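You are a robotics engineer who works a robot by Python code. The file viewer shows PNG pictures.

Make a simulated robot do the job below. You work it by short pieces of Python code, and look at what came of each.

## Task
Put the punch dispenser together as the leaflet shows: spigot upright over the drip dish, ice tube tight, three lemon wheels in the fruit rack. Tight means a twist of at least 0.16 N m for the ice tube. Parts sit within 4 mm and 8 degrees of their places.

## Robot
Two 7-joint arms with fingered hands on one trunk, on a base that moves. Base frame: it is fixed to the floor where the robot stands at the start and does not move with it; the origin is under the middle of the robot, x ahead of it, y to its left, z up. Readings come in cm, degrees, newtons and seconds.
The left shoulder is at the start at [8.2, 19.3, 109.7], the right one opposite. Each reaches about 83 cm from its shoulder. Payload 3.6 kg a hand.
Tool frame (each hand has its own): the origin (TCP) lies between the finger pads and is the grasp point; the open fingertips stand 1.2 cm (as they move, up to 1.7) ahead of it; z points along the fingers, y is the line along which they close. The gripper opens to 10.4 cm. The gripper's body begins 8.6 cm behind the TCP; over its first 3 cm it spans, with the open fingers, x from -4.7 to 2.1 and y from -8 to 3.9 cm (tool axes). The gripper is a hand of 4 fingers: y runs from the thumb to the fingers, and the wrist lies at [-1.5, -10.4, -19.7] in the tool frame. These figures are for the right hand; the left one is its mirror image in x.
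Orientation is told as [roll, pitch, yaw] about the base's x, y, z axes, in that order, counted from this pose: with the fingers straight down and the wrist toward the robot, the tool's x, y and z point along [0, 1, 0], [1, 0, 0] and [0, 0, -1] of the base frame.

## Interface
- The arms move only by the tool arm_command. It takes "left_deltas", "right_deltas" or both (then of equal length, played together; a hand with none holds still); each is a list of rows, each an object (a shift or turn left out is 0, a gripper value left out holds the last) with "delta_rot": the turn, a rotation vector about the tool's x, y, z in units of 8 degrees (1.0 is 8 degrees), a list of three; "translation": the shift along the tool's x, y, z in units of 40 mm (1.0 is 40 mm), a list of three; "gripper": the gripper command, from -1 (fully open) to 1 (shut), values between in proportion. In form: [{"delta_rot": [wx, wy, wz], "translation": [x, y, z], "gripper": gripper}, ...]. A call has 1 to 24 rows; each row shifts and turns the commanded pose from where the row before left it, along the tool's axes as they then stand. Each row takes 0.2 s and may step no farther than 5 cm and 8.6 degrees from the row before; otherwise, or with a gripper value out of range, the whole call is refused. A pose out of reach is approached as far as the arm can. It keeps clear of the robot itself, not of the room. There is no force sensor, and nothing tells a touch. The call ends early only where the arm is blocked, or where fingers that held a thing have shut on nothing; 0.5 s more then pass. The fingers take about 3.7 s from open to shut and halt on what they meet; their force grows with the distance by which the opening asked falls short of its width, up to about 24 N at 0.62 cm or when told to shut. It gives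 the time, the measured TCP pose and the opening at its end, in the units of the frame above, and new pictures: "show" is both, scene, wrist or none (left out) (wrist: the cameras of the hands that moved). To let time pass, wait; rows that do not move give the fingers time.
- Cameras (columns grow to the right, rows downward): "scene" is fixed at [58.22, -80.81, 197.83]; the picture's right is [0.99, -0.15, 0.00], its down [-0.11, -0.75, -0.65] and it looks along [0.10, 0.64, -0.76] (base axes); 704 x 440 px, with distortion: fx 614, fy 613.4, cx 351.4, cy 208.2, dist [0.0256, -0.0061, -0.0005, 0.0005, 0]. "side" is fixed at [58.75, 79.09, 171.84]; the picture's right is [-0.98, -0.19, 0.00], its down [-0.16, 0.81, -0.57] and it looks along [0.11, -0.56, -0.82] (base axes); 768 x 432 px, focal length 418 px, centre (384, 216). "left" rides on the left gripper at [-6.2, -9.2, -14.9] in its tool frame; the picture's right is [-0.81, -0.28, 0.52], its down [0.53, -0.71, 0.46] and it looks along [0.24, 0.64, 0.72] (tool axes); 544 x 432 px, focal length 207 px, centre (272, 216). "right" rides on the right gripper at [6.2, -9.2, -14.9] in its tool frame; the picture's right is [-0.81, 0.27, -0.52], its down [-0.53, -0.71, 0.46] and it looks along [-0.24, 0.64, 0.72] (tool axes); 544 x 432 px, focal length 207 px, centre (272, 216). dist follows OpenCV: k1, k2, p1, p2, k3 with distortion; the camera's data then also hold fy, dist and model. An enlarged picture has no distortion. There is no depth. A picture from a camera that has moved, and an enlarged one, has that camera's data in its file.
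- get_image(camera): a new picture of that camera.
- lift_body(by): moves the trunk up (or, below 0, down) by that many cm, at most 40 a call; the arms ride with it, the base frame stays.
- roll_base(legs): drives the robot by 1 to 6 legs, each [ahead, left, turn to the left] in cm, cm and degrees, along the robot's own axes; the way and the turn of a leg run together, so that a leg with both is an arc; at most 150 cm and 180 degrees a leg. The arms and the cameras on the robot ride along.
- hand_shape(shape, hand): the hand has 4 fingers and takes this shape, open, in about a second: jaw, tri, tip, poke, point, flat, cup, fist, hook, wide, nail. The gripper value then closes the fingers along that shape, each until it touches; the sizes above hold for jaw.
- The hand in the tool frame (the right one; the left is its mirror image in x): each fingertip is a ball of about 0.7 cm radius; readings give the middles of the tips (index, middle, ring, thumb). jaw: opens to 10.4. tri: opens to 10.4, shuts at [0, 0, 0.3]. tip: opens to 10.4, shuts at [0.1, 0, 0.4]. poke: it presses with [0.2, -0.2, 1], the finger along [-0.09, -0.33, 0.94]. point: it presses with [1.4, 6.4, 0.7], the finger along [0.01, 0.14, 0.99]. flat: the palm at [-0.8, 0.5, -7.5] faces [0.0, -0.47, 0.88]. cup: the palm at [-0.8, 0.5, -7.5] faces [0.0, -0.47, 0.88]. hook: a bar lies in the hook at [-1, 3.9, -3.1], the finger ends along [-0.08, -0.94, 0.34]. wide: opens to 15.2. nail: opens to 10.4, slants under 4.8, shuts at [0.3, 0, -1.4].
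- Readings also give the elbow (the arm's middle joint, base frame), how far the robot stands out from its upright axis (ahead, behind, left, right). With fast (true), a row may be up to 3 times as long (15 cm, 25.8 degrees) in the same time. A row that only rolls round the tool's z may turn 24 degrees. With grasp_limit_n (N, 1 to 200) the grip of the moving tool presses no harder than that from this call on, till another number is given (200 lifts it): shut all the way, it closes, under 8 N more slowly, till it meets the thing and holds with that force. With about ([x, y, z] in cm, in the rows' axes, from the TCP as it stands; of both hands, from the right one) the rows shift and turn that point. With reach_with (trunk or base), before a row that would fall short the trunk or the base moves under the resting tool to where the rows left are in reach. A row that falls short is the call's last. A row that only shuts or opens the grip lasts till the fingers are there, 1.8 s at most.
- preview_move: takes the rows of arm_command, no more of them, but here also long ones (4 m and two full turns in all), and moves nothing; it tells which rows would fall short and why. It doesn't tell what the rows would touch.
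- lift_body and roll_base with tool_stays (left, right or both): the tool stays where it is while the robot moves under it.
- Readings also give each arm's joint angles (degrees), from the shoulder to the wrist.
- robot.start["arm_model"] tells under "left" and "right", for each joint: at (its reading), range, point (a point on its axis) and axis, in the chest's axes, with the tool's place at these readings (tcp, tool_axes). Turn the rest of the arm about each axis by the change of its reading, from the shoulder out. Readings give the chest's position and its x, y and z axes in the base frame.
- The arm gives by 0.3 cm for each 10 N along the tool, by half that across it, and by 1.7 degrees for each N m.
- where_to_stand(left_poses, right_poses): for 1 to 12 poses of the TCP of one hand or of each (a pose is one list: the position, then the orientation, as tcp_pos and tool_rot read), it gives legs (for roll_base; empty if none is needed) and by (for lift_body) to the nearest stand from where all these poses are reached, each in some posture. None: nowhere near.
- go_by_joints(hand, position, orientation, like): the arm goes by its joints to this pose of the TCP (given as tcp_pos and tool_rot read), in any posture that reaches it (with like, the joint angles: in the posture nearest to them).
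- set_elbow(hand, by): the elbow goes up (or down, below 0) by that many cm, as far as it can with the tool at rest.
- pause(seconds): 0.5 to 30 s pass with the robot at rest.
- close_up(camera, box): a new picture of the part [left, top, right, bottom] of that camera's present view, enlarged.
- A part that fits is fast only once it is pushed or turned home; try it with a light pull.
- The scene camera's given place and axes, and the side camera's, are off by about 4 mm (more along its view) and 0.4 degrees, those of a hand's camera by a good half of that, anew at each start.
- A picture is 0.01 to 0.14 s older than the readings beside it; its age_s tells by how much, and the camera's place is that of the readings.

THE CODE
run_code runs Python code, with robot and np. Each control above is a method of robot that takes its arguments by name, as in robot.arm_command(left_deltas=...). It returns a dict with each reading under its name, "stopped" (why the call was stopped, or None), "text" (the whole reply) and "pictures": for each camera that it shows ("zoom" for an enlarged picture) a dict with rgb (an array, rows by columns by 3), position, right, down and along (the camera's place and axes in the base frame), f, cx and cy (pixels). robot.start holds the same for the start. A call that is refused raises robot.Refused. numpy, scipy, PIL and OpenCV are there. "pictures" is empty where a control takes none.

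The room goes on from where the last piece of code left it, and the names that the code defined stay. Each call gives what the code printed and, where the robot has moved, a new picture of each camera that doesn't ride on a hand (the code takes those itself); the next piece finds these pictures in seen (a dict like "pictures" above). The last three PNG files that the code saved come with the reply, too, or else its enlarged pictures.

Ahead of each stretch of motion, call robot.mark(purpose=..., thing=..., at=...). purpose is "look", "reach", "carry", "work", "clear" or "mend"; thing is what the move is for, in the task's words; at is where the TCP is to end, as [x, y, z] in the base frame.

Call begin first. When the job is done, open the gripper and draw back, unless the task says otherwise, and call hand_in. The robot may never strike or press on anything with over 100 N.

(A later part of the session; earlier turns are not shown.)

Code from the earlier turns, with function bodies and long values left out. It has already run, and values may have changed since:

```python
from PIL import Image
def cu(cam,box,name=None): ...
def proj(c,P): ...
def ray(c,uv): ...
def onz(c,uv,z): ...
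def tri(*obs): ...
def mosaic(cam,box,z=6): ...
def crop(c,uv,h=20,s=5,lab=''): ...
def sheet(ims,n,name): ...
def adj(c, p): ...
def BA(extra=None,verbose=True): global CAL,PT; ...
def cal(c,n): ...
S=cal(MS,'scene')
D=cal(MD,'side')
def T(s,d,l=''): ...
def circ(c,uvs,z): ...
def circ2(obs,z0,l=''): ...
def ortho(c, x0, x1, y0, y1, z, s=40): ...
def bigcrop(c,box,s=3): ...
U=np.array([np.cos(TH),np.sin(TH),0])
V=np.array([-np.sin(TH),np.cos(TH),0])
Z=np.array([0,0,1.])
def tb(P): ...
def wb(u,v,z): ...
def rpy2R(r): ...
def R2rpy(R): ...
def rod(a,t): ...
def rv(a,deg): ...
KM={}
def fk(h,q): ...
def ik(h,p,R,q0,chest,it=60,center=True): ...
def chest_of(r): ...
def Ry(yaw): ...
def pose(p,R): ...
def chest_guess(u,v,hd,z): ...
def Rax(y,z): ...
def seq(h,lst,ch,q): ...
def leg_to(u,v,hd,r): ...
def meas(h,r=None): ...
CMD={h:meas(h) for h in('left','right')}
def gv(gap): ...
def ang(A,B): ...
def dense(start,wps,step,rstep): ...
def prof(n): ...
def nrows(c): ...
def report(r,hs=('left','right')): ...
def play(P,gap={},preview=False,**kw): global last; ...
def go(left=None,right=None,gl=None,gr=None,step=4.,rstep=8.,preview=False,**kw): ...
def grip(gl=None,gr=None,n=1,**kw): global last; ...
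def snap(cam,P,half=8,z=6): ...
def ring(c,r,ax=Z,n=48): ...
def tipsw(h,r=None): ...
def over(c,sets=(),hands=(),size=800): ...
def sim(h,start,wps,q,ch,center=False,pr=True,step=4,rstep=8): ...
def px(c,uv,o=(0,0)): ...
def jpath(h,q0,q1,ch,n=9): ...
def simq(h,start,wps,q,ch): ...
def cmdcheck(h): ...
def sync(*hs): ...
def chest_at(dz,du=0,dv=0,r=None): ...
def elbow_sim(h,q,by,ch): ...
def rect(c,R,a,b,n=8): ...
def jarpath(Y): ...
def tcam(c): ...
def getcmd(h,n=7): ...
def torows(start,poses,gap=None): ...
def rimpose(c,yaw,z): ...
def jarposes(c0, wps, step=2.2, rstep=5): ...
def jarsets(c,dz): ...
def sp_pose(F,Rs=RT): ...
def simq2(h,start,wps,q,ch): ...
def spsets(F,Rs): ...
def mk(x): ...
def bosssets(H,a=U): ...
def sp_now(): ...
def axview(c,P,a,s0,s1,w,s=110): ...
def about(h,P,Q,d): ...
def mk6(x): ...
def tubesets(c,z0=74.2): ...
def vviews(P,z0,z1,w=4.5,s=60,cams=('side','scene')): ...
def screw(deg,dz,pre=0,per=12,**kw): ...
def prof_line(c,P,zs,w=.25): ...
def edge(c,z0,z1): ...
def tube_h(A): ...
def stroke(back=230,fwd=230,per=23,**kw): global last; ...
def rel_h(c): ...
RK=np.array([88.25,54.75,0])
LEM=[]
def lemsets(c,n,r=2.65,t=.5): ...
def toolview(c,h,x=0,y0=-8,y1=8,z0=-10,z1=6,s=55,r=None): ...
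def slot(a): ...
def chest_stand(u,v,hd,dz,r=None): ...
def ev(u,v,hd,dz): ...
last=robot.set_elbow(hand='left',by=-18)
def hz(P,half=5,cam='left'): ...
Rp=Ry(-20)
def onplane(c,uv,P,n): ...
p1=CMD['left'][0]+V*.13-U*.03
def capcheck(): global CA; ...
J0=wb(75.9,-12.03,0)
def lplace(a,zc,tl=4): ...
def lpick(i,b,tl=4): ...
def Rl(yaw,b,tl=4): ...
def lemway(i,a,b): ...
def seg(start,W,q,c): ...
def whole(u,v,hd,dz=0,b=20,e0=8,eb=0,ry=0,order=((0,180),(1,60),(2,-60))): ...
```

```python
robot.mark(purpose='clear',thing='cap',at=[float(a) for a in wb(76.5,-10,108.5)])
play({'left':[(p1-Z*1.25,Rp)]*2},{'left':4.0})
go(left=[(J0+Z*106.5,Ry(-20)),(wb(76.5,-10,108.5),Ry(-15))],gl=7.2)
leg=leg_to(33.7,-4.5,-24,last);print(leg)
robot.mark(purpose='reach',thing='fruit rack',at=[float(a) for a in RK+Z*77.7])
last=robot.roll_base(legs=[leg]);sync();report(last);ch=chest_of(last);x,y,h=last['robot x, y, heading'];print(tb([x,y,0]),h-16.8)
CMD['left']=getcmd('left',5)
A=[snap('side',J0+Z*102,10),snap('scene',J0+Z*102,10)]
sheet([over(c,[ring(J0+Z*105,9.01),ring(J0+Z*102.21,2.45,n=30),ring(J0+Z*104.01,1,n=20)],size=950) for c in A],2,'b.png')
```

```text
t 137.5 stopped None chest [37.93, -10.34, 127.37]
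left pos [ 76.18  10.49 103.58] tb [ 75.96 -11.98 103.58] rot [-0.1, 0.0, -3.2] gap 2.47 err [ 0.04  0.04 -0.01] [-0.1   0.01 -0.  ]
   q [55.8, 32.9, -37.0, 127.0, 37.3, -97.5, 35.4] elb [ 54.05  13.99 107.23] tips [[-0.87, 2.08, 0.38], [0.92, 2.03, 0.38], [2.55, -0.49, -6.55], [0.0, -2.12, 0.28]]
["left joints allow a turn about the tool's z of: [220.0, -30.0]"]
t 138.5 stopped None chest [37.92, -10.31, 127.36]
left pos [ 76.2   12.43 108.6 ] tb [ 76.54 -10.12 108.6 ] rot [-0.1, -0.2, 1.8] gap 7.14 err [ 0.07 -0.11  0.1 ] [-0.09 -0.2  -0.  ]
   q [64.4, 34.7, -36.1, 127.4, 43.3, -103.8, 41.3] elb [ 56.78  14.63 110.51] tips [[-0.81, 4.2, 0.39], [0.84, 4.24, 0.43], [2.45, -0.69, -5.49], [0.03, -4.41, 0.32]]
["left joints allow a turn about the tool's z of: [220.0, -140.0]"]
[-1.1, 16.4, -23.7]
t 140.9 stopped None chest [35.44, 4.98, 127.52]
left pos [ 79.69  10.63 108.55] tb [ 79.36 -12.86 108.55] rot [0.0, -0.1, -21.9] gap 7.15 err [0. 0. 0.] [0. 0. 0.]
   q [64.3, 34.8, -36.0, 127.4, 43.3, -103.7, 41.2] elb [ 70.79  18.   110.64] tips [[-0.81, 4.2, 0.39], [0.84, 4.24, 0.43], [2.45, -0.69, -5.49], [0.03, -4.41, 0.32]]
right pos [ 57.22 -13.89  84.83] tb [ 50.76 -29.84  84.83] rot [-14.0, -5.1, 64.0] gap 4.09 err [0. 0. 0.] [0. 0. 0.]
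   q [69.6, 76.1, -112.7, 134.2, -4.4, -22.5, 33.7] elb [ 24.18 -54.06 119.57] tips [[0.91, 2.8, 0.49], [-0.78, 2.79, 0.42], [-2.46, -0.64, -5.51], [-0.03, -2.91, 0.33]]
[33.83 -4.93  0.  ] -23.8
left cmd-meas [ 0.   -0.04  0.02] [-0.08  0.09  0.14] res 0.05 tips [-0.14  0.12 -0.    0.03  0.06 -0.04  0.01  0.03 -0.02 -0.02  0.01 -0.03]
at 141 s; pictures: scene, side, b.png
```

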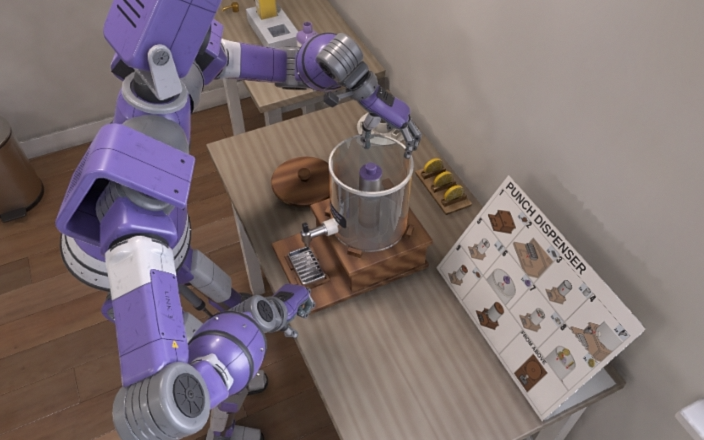

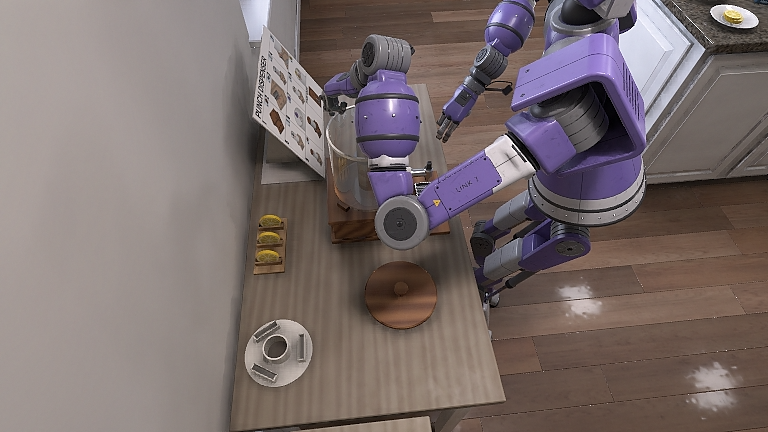

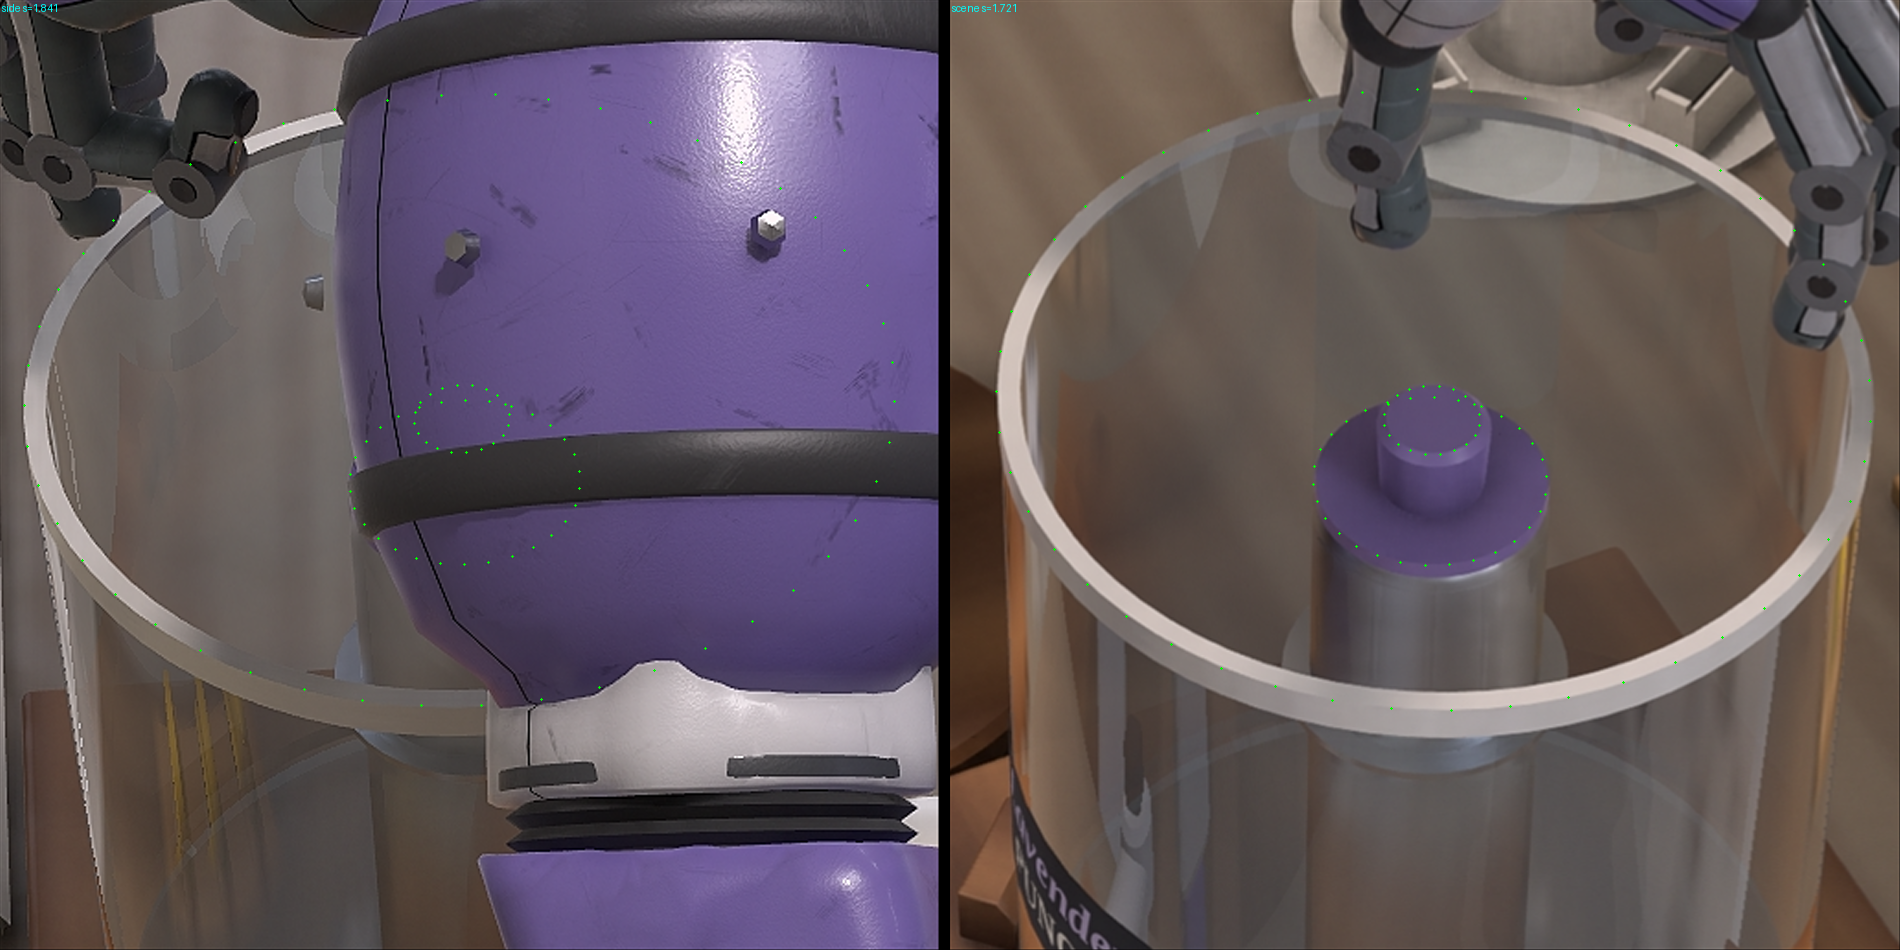

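```python
def occl(q,P,cam='side',c=None):
    c=c or ch;_,_,Pj,_=fk('left',q);Pw=c[0]+Pj@c[1].T;C=(D if cam=='side' else S)['position'];d=(C-P)/np.linalg.norm(C-P)
    sp=[(Pw[3],5.8),(Pw[5],4.5)]+[(Pw[5]+(Pw[3]-Pw[5])*a,r) for a,r in((.25,5),(.4,6),(.55,5.3),(.75,4.3))]+[(Pw[1]+(Pw[3]-Pw[1])*a,5) for a in(.3,.6,.8)]
    return round(min(np.linalg.norm(np.cross(s-P,d))-r for s,r in sp),1)
ql=np.array(last['left_joint angles'])
for ry in(-15,0,15,30):
    W=[(wb(87,1,106),Ry(-25+ry*.3)),(RK+Z*86-U*1-V*2,Ry(ry-3)),(RK+Z*77.7,Ry(ry))]
    q,t=seg(CMD['left'],W,ql,ch);print(ry,t,np.round(q),occl(q,RK+Z*78),occl(q,RK+Z*78,'scene'))
    q,t=seg(W[-1],[(RK+Z*83,Ry(ry)),(wb(87,5,108),Ry(ry)),(wb(77.5,-9.5,109.7),Ry(ry)),(J0+Z*106.3,Ry(ry))],q,ch);print('   ',t,np.round(q),occl(q,J0+Z*104))
    q,t=seg((J0+Z*106.3,Ry(ry)),[(J0+Z*100,Ry(ry))],q,ch);print('   ',t,np.round(q),occl(q,J0+Z*100))
```

```text
-15 e0.0 m13(j6) q2max67 q6max-38 [ 39.  47. -13.  44.  69. -38. -28.] 1.3 13.0
    e1.6 m0(j6) q2max72 q6max-41 [  71.   35.  -53.  134.   35. -115.   75.] 2.1
    e0.0 m4(j6) q2max38 q6max-107 [  64.   38.  -59.  132.   26. -107.   76.] 2.8
0 e0.0 m13(j6) q2max66 q6max-36 [ 35.  48. -15.  52.  48. -36.   7.] 3.4 11.2
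    e3.1 m0(j6) q2max67 q6max-41 [  89.   36.  -73.  131.   46. -115.  102.] 0.6
    e0.0 m2(j6) q2max38 q6max-110 [  83.   38.  -80.  130.   36. -110.  104.] 1.3
15 e0.0 m12(j6) q2max64 q6max-42 [ 35.  46. -15.  56.  29. -42.  36.] 5.4 9.1
    e4.2 m0(j6) q2max62 q6max-47 [ 103.   33.  -88.  127.   58. -115.  125.] -3.2
    e0.0 m2(j6) q2max33 q6max-111 [  97.   33.  -95.  125.   49. -111.  127.] -2.7
30 e0.0 m12(j6) q2max62 q6max-51 [ 38.  44. -17.  57.  17. -51.  56.] 7.1 6.9
    e5.9 m0(j6) q2max57 q6max-56 [ 111.   28.  -96.  121.   69. -115.  142.] -3.8
    e0.0 m2(j6) q2max28 q6max-111 [ 105.   27. -102.  119.   61. -111.  145.] -4.0
at 141 s; pictures: none, as the robot has not moved
```

```python
ry=-20
W=[(wb(87,1,106),Ry(-30)),(RK+Z*87-U*1.2-V*2.5,Ry(ry-1)),(RK+Z*80,Ry(ry))]
if go(left=W+[(RK+Z*77.6,Ry(ry))],preview=True,step=4.5):
    go(left=W,step=4.5,gl=7.2)
    RA=[snap('side',RK+Z*78,9.5),snap('scene',RK+Z*78,9.5)]
    sheet([over(c,[ring(RK+Z*78.06,2.89),ring(RK+Z*74.46,7.79)],['left'],size=950) for c in RA],2,'a.png')
    A=[snap('side',J0+Z*102,5),snap('scene',J0+Z*102,5)]
    sheet([over(c,[ring(J0+Z*102.21,2.45,n=30),ring(J0+Z*104.01,1,n=20)],size=900) for c in A],2,'b.png')
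```

```text
15 rows: every row is in reach
left fingertips at the last pose, as now bent (base frame): [[92.5, 53.6, 77.2], [92.6, 55.4, 77.2], [87.7, 57.3, 83.1], [83.9, 55.0, 77.3]]
t 144.1 stopped None chest [35.43, 4.96, 127.53]
left pos [88.49 54.57 80.16] tb [100.49  26.66  80.16] rot [-0.1, -0.1, -3.6] gap 7.16 err [ 0.24 -0.18  0.16] [-0.11 -0.09 -0.4 ]
   q [38.4, 48.9, -10.6, 47.3, 70.9, -42.8, -32.9] elb [ 64.08  28.54 108.49] tips [[-0.81, 4.2, 0.39], [0.84, 4.24, 0.43], [2.45, -0.69, -5.49], [0.03, -4.41, 0.32]]
["left joints allow a turn about the tool's z of: [10.0, -100.0]"]
at 144 s; pictures: scene, side, a.png, b.png
```

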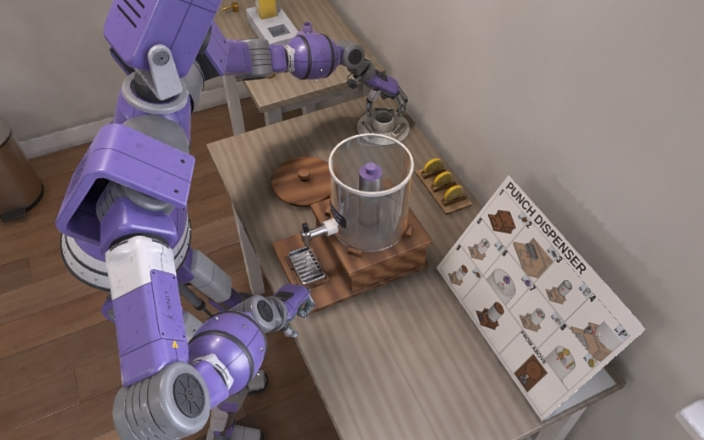

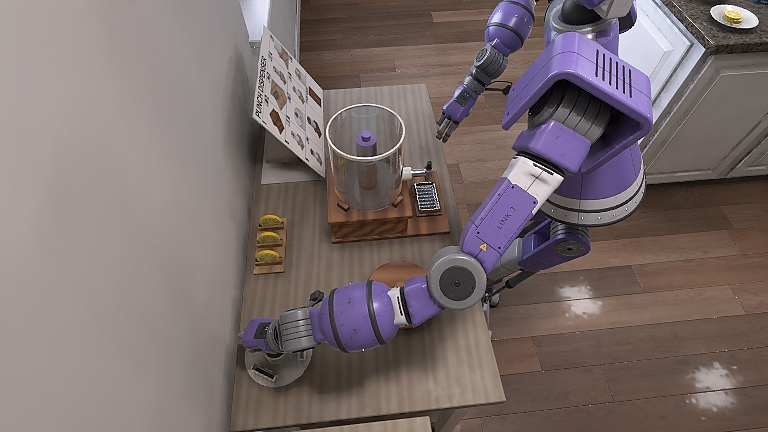

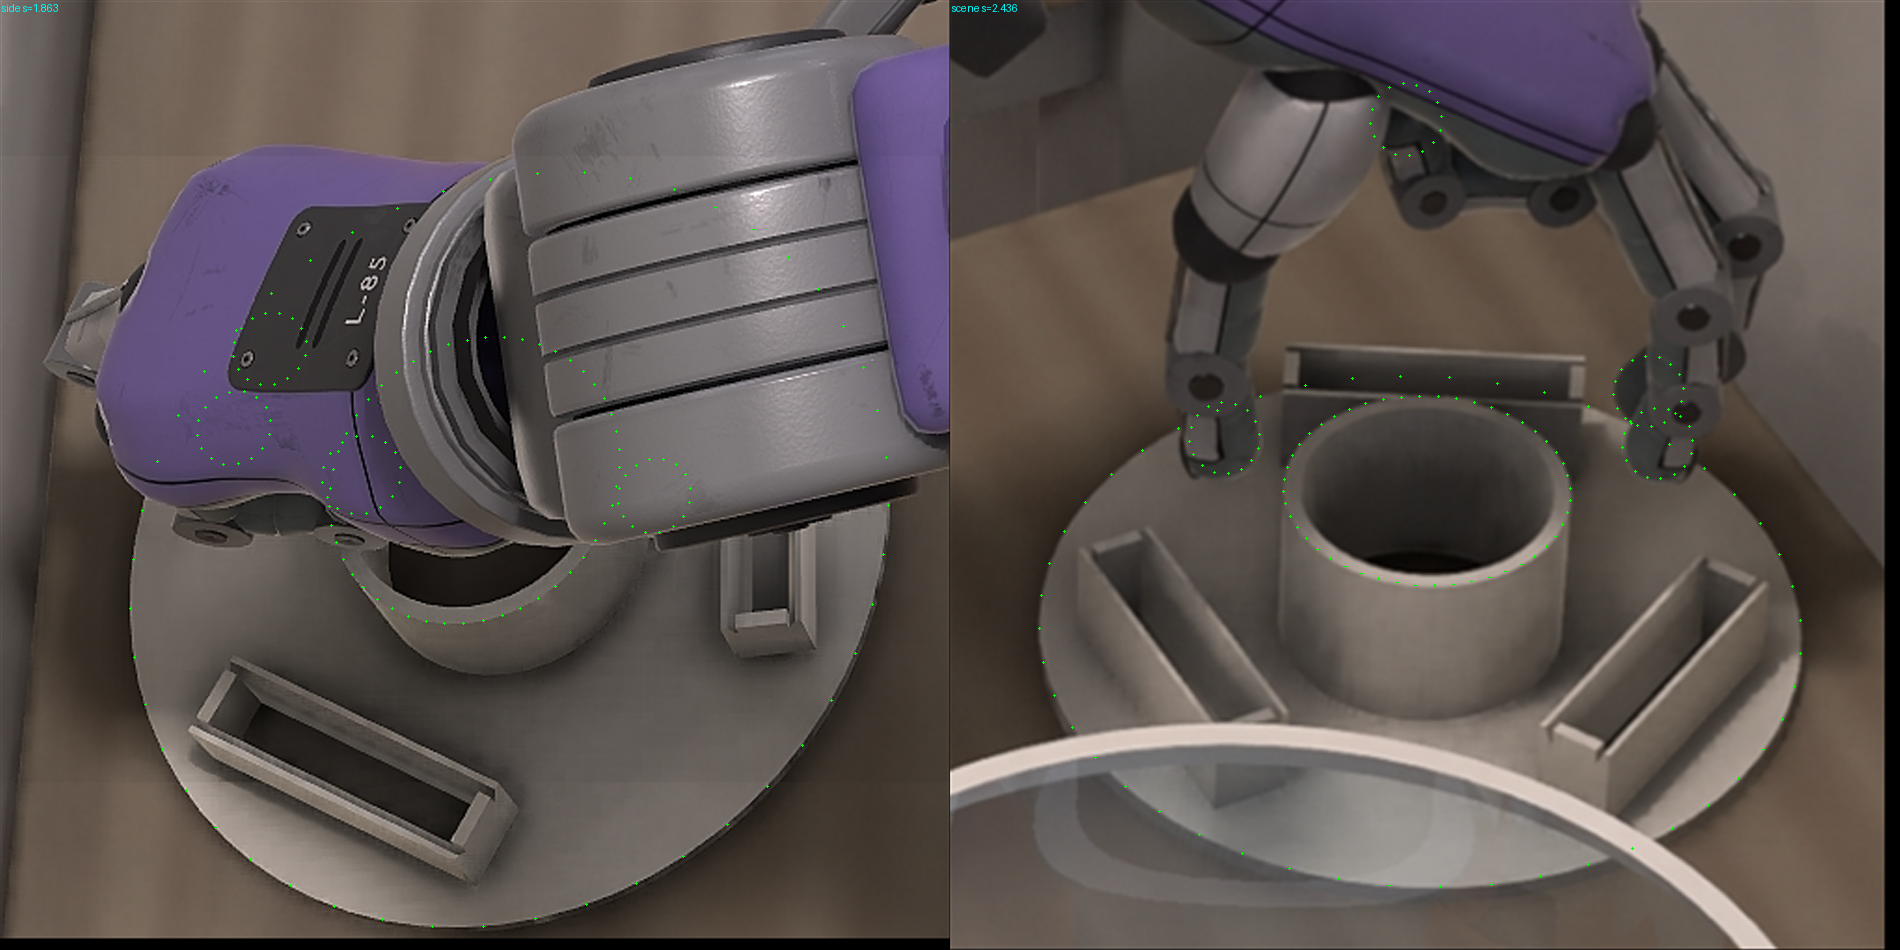

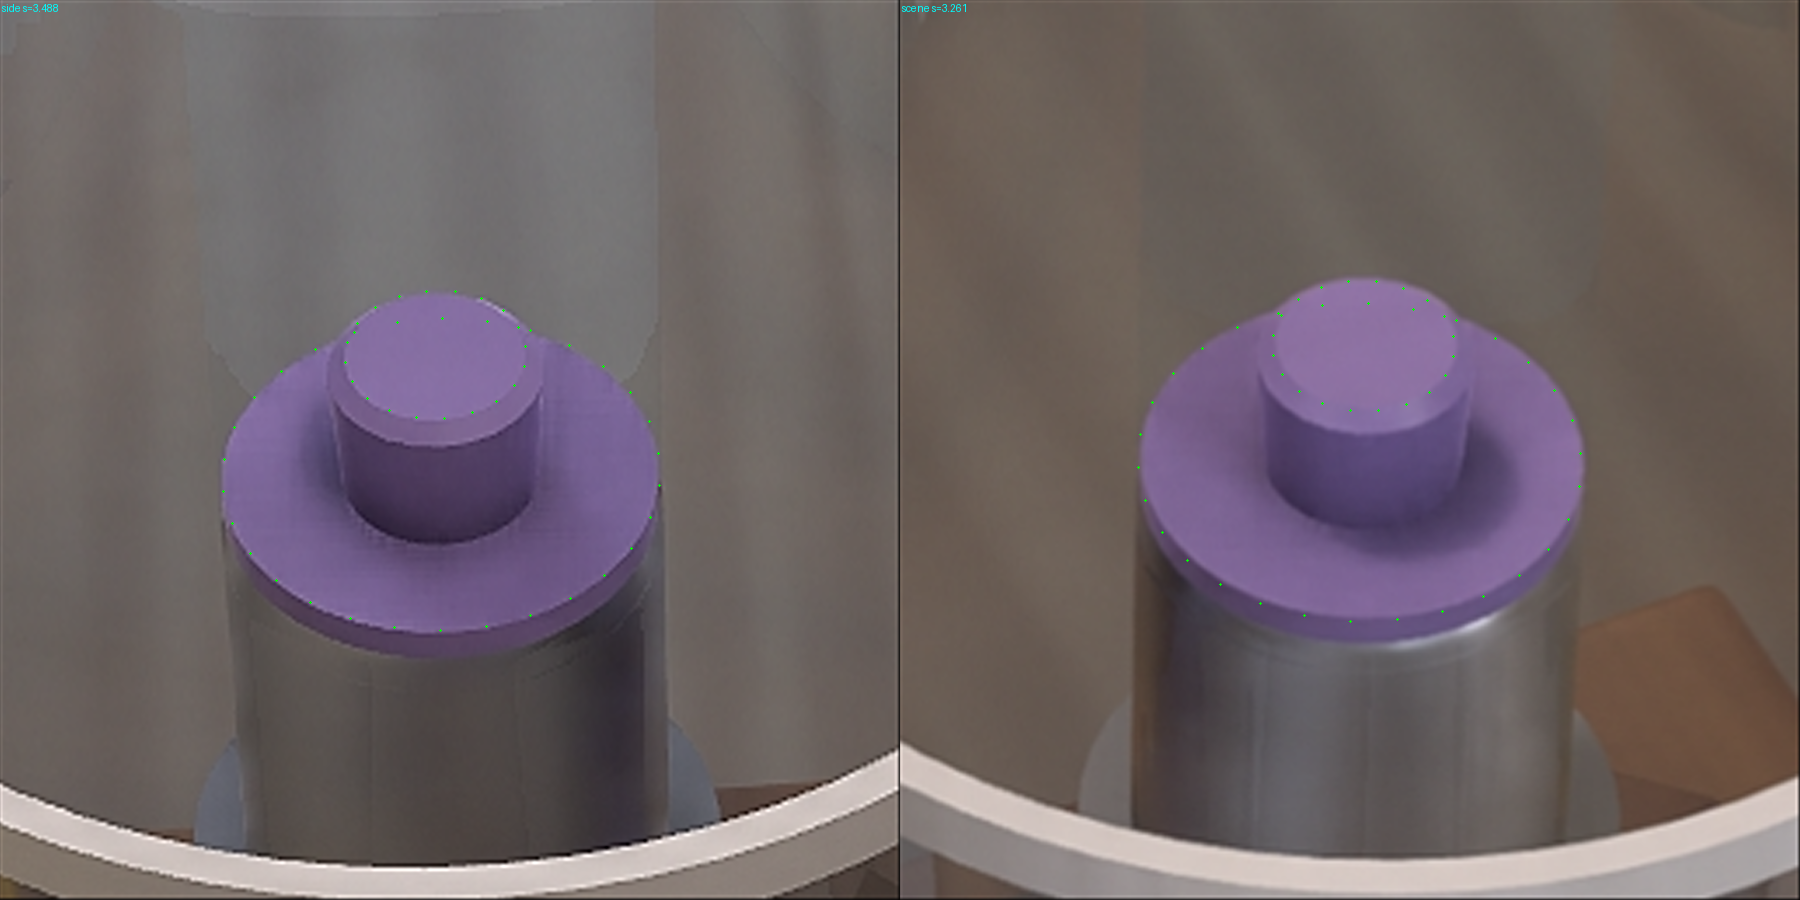

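```python
J0=wb(75.92,-12.0,0)
go(left=[(RK+Z*77.52+[-.15,.12,0],Ry(ry))],gl=6.5,step=1.5)
grip(gl=0,grasp_limit_n=10)
RA=[snap('side',RK+Z*78,9.5),snap('scene',RK+Z*78,9.5)]
sheet([over(c,[ring(RK+Z*78.06,2.89),ring(RK+Z*74.46,7.79)],['left'],size=950) for c in RA],2,'a.png')
H0=hz(RK+Z*76,8);Image.fromarray(over(H0,[ring(RK+Z*78.06,2.89),ring(RK+Z*74.46,7.79)],size=900)).save('b.png')
```

```text
t 144.9 stopped None chest [35.45, 4.96, 127.53]
left pos [88.19 54.66 77.52] tb [100.22  26.84  77.52] rot [0.0, -0.1, -3.4] gap 6.21 err [ 0.09 -0.21  0.  ] [-0.01 -0.1  -0.2 ]
   q [41.4, 45.7, -10.0, 38.9, 73.2, -40.8, -41.1] elb [ 64.67  26.71 107.99] tips [[-0.88, 3.77, 0.39], [0.96, 3.88, 0.37], [2.46, -0.7, -5.61], [-0.05, -3.82, 0.29]]
["left joints allow a turn about the tool's z of: [0.0, 0.0]"]
t 146.4 stopped None chest [35.45, 4.96, 127.53]
left pos [88.17 54.71 77.51] tb [100.22  26.89  77.51] rot [0.0, -0.1, -3.4] gap 5.01 err [ 0.07 -0.16 -0.01] [-0.01 -0.1  -0.2 ]
   q [41.2, 45.7, -10.1, 39.0, 73.1, -40.7, -41.0] elb [ 64.37  26.71 107.91] tips [[-0.88, 3.22, 0.45], [0.96, 3.21, 0.41], [2.45, -0.72, -6.01], [0.03, -3.39, 0.26]]
["left joints allow a turn about the tool's z of: [0.0, 0.0]"]
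at 146 s; pictures: scene, side, a.png, b.png
```

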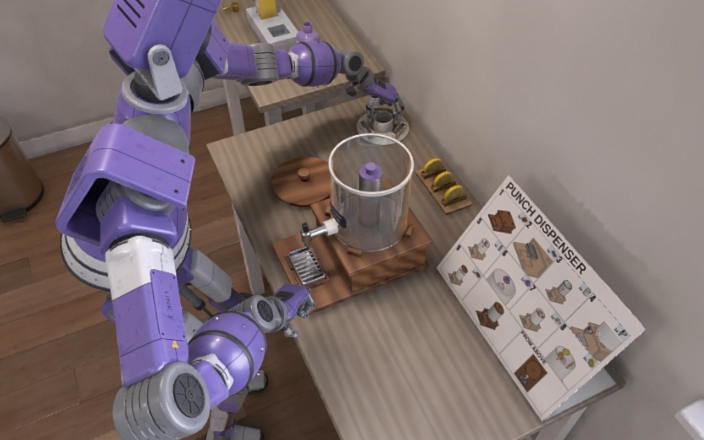

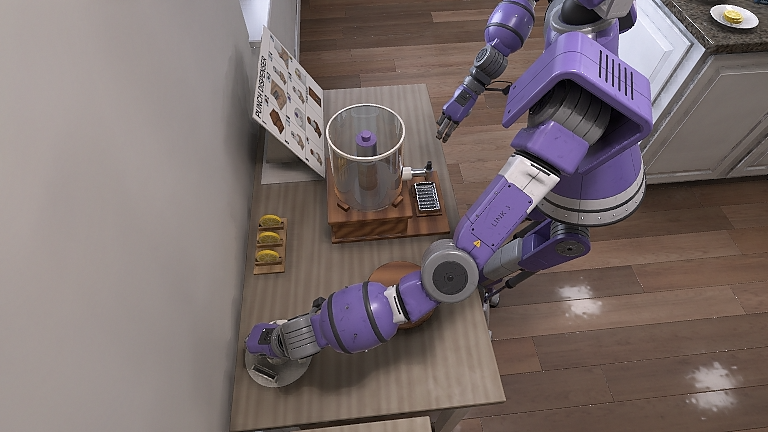

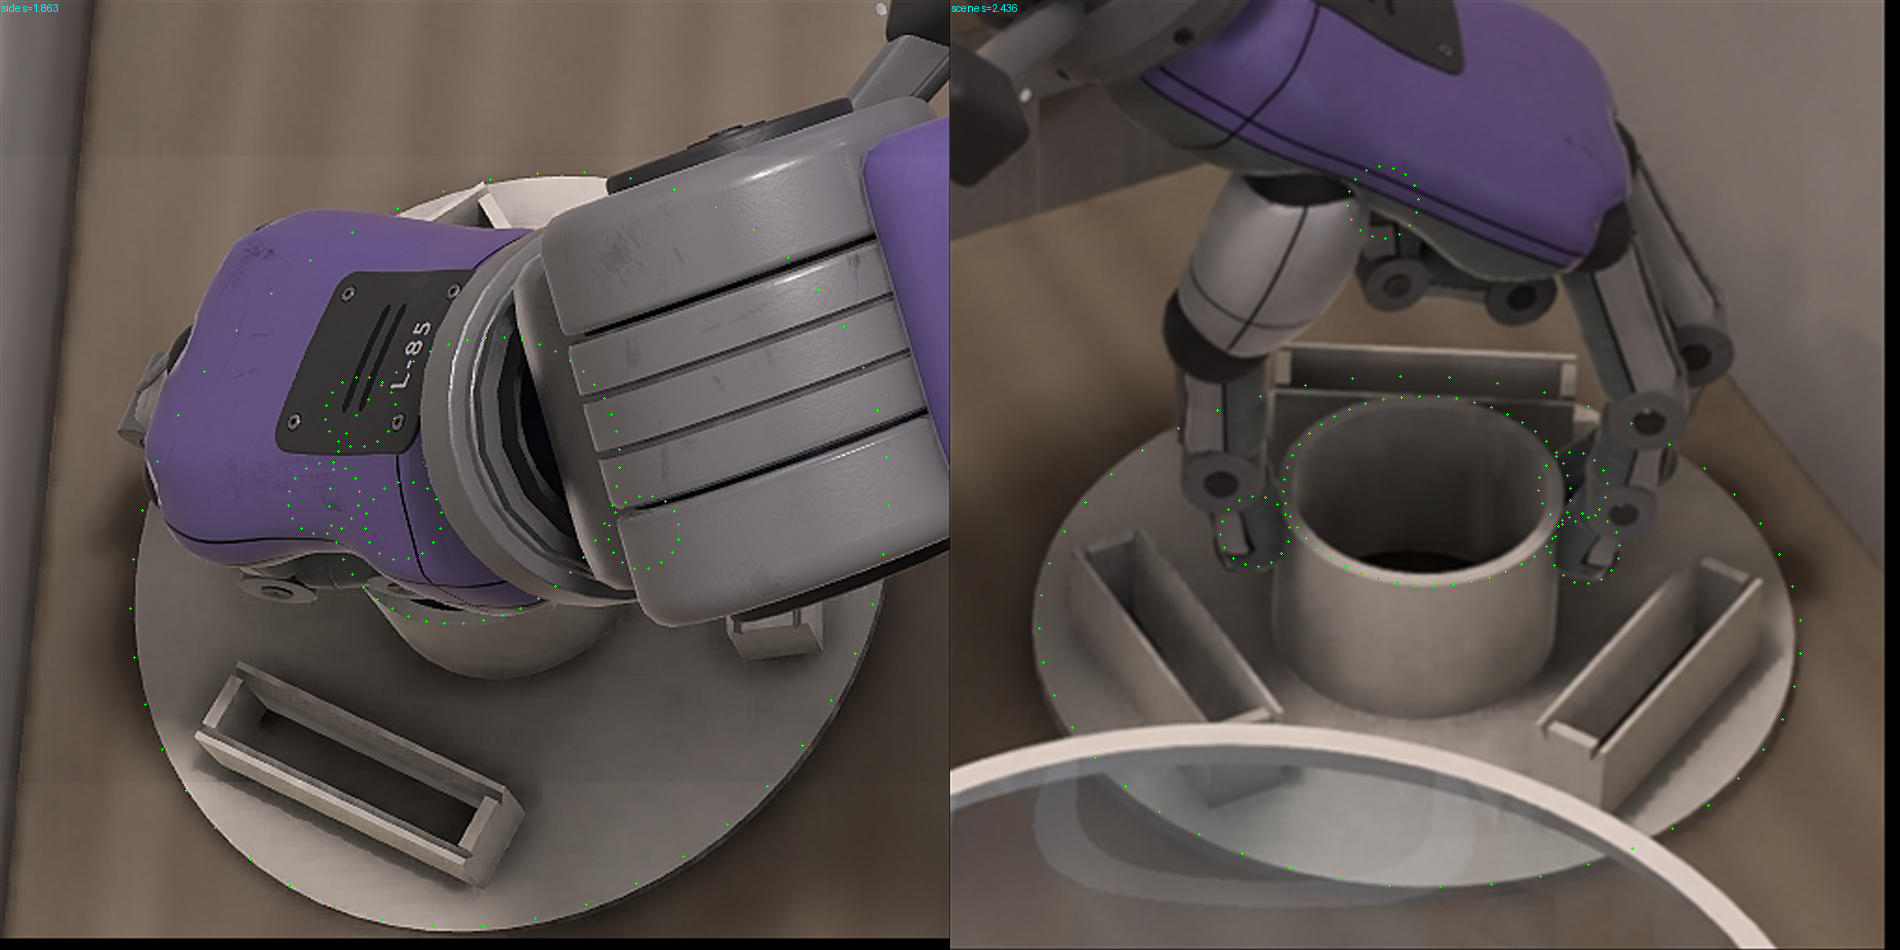

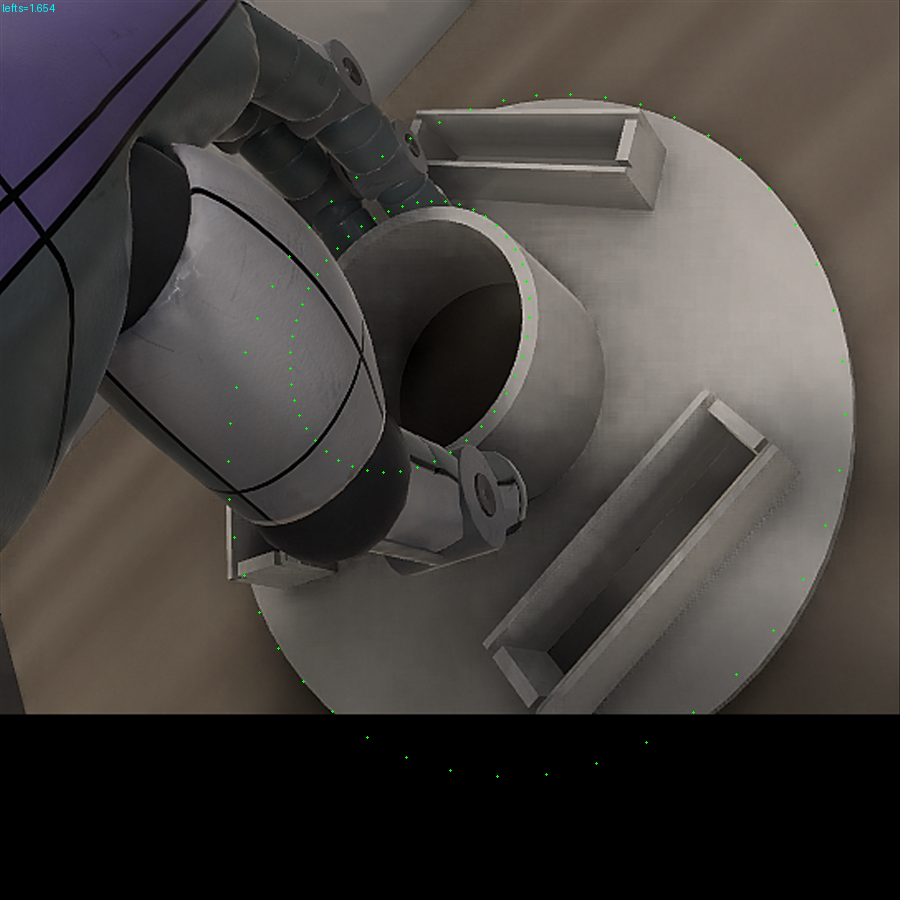

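```python
p,R=meas('left');rkT=(wb(100.19,26.96,74.46)-p)@R;rkR=R.T@np.stack([U,V,Z],1)@rv(Z,.5)
def racksets(c,Q):
    S_=[ring(c,7.79,Q[:,2],60),ring(c+Q[:,2]*3.6,2.89,Q[:,2],36),ring(c+Q[:,2]*3.6,2.56,Q[:,2],36)]
    for a in(180,60,-60):
        M=Q@rv(Z,a);S_.append(c+np.array([[r,t,2.0] for r in(4.7,6.3) for t in np.linspace(-3.09,3.09,7)])@M.T)
    return S_
Rp=Ry(ry-.3);pt=J0+Z*106.0-Rp@rkT
W=[(RK+Z*82-U*.8,Ry(ry)),(wb(91,13,103),Rp),(wb(84,1,110.3),Rp),(wb(77.8,-9.2,110.2),Rp),(pt,Rp)]
o=sim('left',CMD['left'],W,np.array(last['left_joint angles']),ch)
if go(left=W+[(pt-Z*9.5,Rp)],preview=True):
    robot.mark(purpose='carry',thing='fruit rack',at=[float(a) for a in pt-Z*9.2])
    go(left=W)
    def rackcheck(half=10):
        global RA,rc,rQ
        p,R=meas('left');rc=p+R@rkT;rQ=R@rkR;print(tb(rc),tb(rQ[:,2]))
        RA=[snap('side',rc+Z,half),snap('scene',rc+Z,half)]
        sheet([over(c,racksets(rc,rQ),size=950) for c in RA],2,'a.png')
        H1=hz(rc+Z*1.54,8);RA.append(H1);Image.fromarray(over(H1,racksets(rc,rQ)+[ring(J0+Z*104.01,1.0,n=20)],size=900)).save('b.png')
    rackcheck()
```

```text
[ 37  49 -10  47  71 -42 -34] e 0.0 m 45 tcp [100.  27.  79.] elb [ 63.  29. 108.] wr [91. 32. 99.]
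[ 31  54  -9  60  69 -45 -22] e 0.0 m 58 tcp [99. 27. 83.] elb [ 62.  31. 110.] wr [ 90.  32. 103.]
[ 26  59  -7  71  68 -47 -12] e 0.0 m 68 tcp [98. 26. 87.] elb [ 61.  34. 111.] wr [ 89.  31. 107.]
[ 22  64  -5  81  66 -50  -3] e 0.0 m 63 tcp [97. 24. 90.] elb [ 60.  35. 113.] wr [ 88.  29. 110.]
[ 18  67  -3  90  64 -52   6] e 0.0 m 54 tcp [96. 22. 94.] elb [ 59.  36. 115.] wr [ 87.  27. 113.]
[ 17  70  -1  98  62 -56  13] e 0.0 m 46 tcp [95. 20. 96.] elb [ 59.  37. 116.] wr [ 85.  25. 116.]
[ 17  72   0 105  60 -60  20] e 0.0 m 39 tcp [93. 17. 99.] elb [ 59.  37. 117.] wr [ 84.  22. 119.]
[ 20  73  -1 111  59 -65  26] e 0.0 m 33 tcp [ 92.  14. 102.] elb [ 60.  37. 118.] wr [ 83.  19. 121.]
[ 27  72  -4 116  58 -71  31] e 0.0 m 28 tcp [ 90.  12. 104.] elb [ 61.  37. 118.] wr [ 81.  17. 124.]
[ 35  70  -9 121  57 -79  36] e 0.0 m 23 tcp [ 89.   9. 107.] elb [ 62.  36. 118.] wr [ 79.  14. 126.]
[ 45  66 -14 125  56 -87  40] e 0.0 m 19 tcp [ 87.   6. 109.] elb [ 64.  34. 117.] wr [ 78.  11. 128.]
[ 53  61 -19 129  54 -95  45] e 0.0 m 15 tcp [ 85.   3. 110.] elb [ 66.  31. 116.] wr [ 76.   8. 130.]
[  58   55  -24  132   51 -102   50] e 0.0 m 12 tcp [ 83.  -0. 110.] elb [ 68.  28. 114.] wr [ 74.   5. 130.]
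[  62   48  -30  134   47 -108   54] e 0.0 m 7 tcp [ 81.  -4. 110.] elb [ 70.  25. 114.] wr [ 72.   1. 130.]
[  66   42  -36  135   43 -114   59] e 0.0 m 1 tcp [ 79.  -7. 110.] elb [ 71.  21. 113.] wr [ 70.  -2. 130.]
[  72   38  -45  135   43 -115   67] e 0.1 m 0 tcp [ 77. -11. 110.] elb [ 72.  18. 114.] wr [ 68.  -6. 130.]
[  74   36  -50  135   41 -115   70] e 0.0 m 0 tcp [ 76. -12. 109.] elb [ 73.  17. 114.] wr [ 67.  -7. 129.]
20 rows: every row is in reach
left fingertips at the last pose, as now bent (base frame): [[79.4, 9.3, 99.2], [79.5, 11.1, 99.2], [75.7, 12.9, 105.7], [72.8, 10.6, 99.3]]
t 150.2 stopped None chest [35.43, 4.96, 127.57]
left pos [ 75.96  10.36 108.92] tb [ 75.71 -12.04 108.92] rot [0.1, -0.2, -3.4] gap 4.93 err [-0.24 -0.04 -0.13] [ 0.09 -0.21  0.1 ]
   q [84.9, 41.7, -62.8, 135.0, 47.8, -107.3, 79.4] elb [ 74.01  19.17 118.79] tips [[-0.95, 3.12, 0.43], [0.96, 3.21, 0.41], [2.45, -0.43, -6.56], [0.03, -3.39, 0.26]]
["left joints allow a turn about the tool's z of: [250.0, -120.0]"]
[ 75.69 -11.96 105.87] [-0. -0.  1.]
at 150 s; pictures: scene, side, a.png, b.png
```

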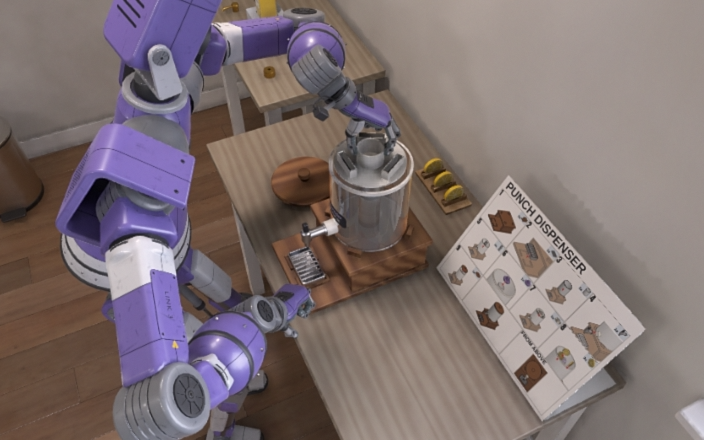

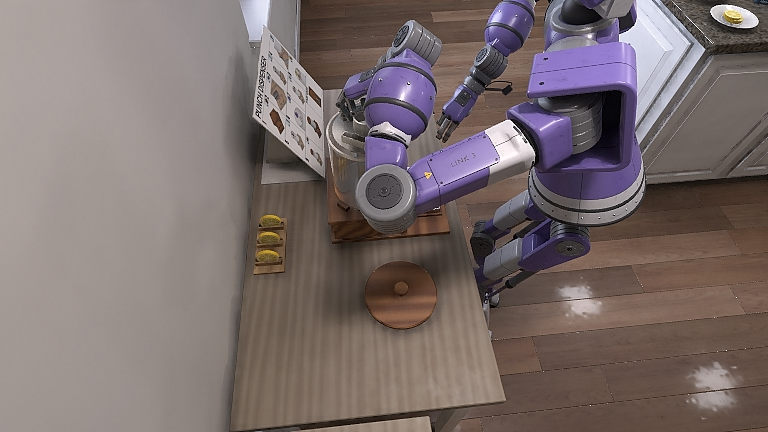

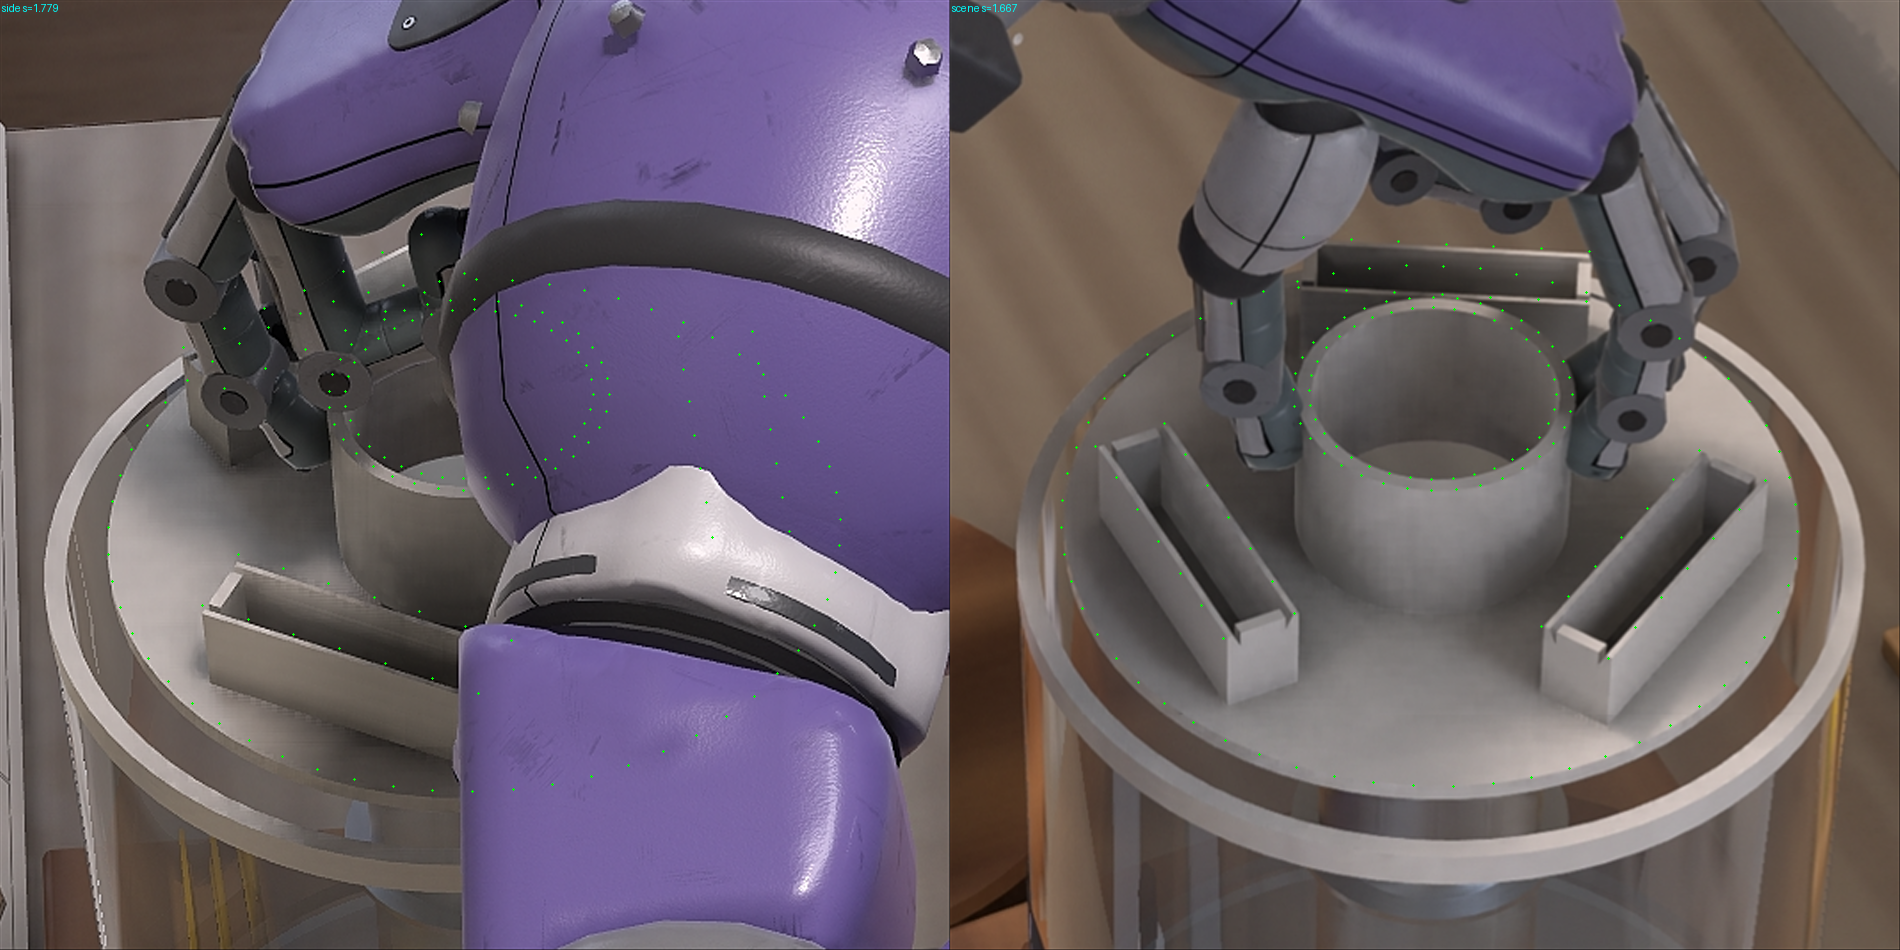

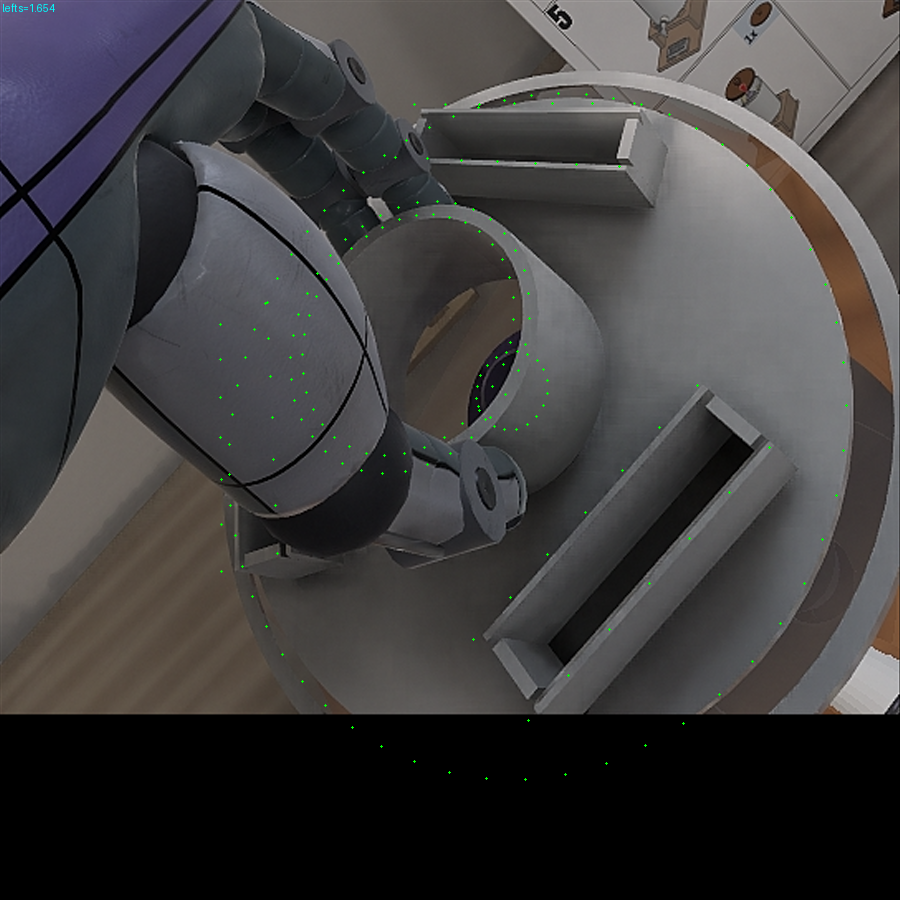

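```python
p,R=meas('left');rkT=(wb(75.70,-11.79,105.77)-p)@R
go(left=[(CMD['left'][0]+U*.12-V*.17-Z*2.9,Rp)],step=1.5)
rackcheck()
H2=hz(J0+Z*104,4);Image.fromarray(over(H2,[ring(J0+Z*104.01,1.0,n=20),ring(J0+Z*102.21,2.45),ring(rc-Z*.3,2.56)],size=1100)).save('c.png')
```

```text
t 151.1 stopped None chest [35.5, 4.94, 127.51]
left pos [ 76.34  10.06 105.95] tb [ 75.99 -12.43 105.95] rot [0.1, 0.0, -3.4] gap 4.93 err [-0.03 -0.21 -0.2 ] [ 0.1  -0.01  0.1 ]
   q [84.7, 43.3, -69.3, 134.3, 44.2, -102.1, 81.5] elb [ 73.73  19.73 119.09] tips [[-0.95, 3.12, 0.43], [0.96, 3.21, 0.41], [2.45, -0.43, -6.56], [0.03, -3.39, 0.26]]
["left joints allow a turn about the tool's z of: [250.0, -80.0]"]
[ 75.97 -12.18 102.8 ] [ 0. -0.  1.]
at 151 s; pictures: scene, side, a.png, b.png, c.png
```

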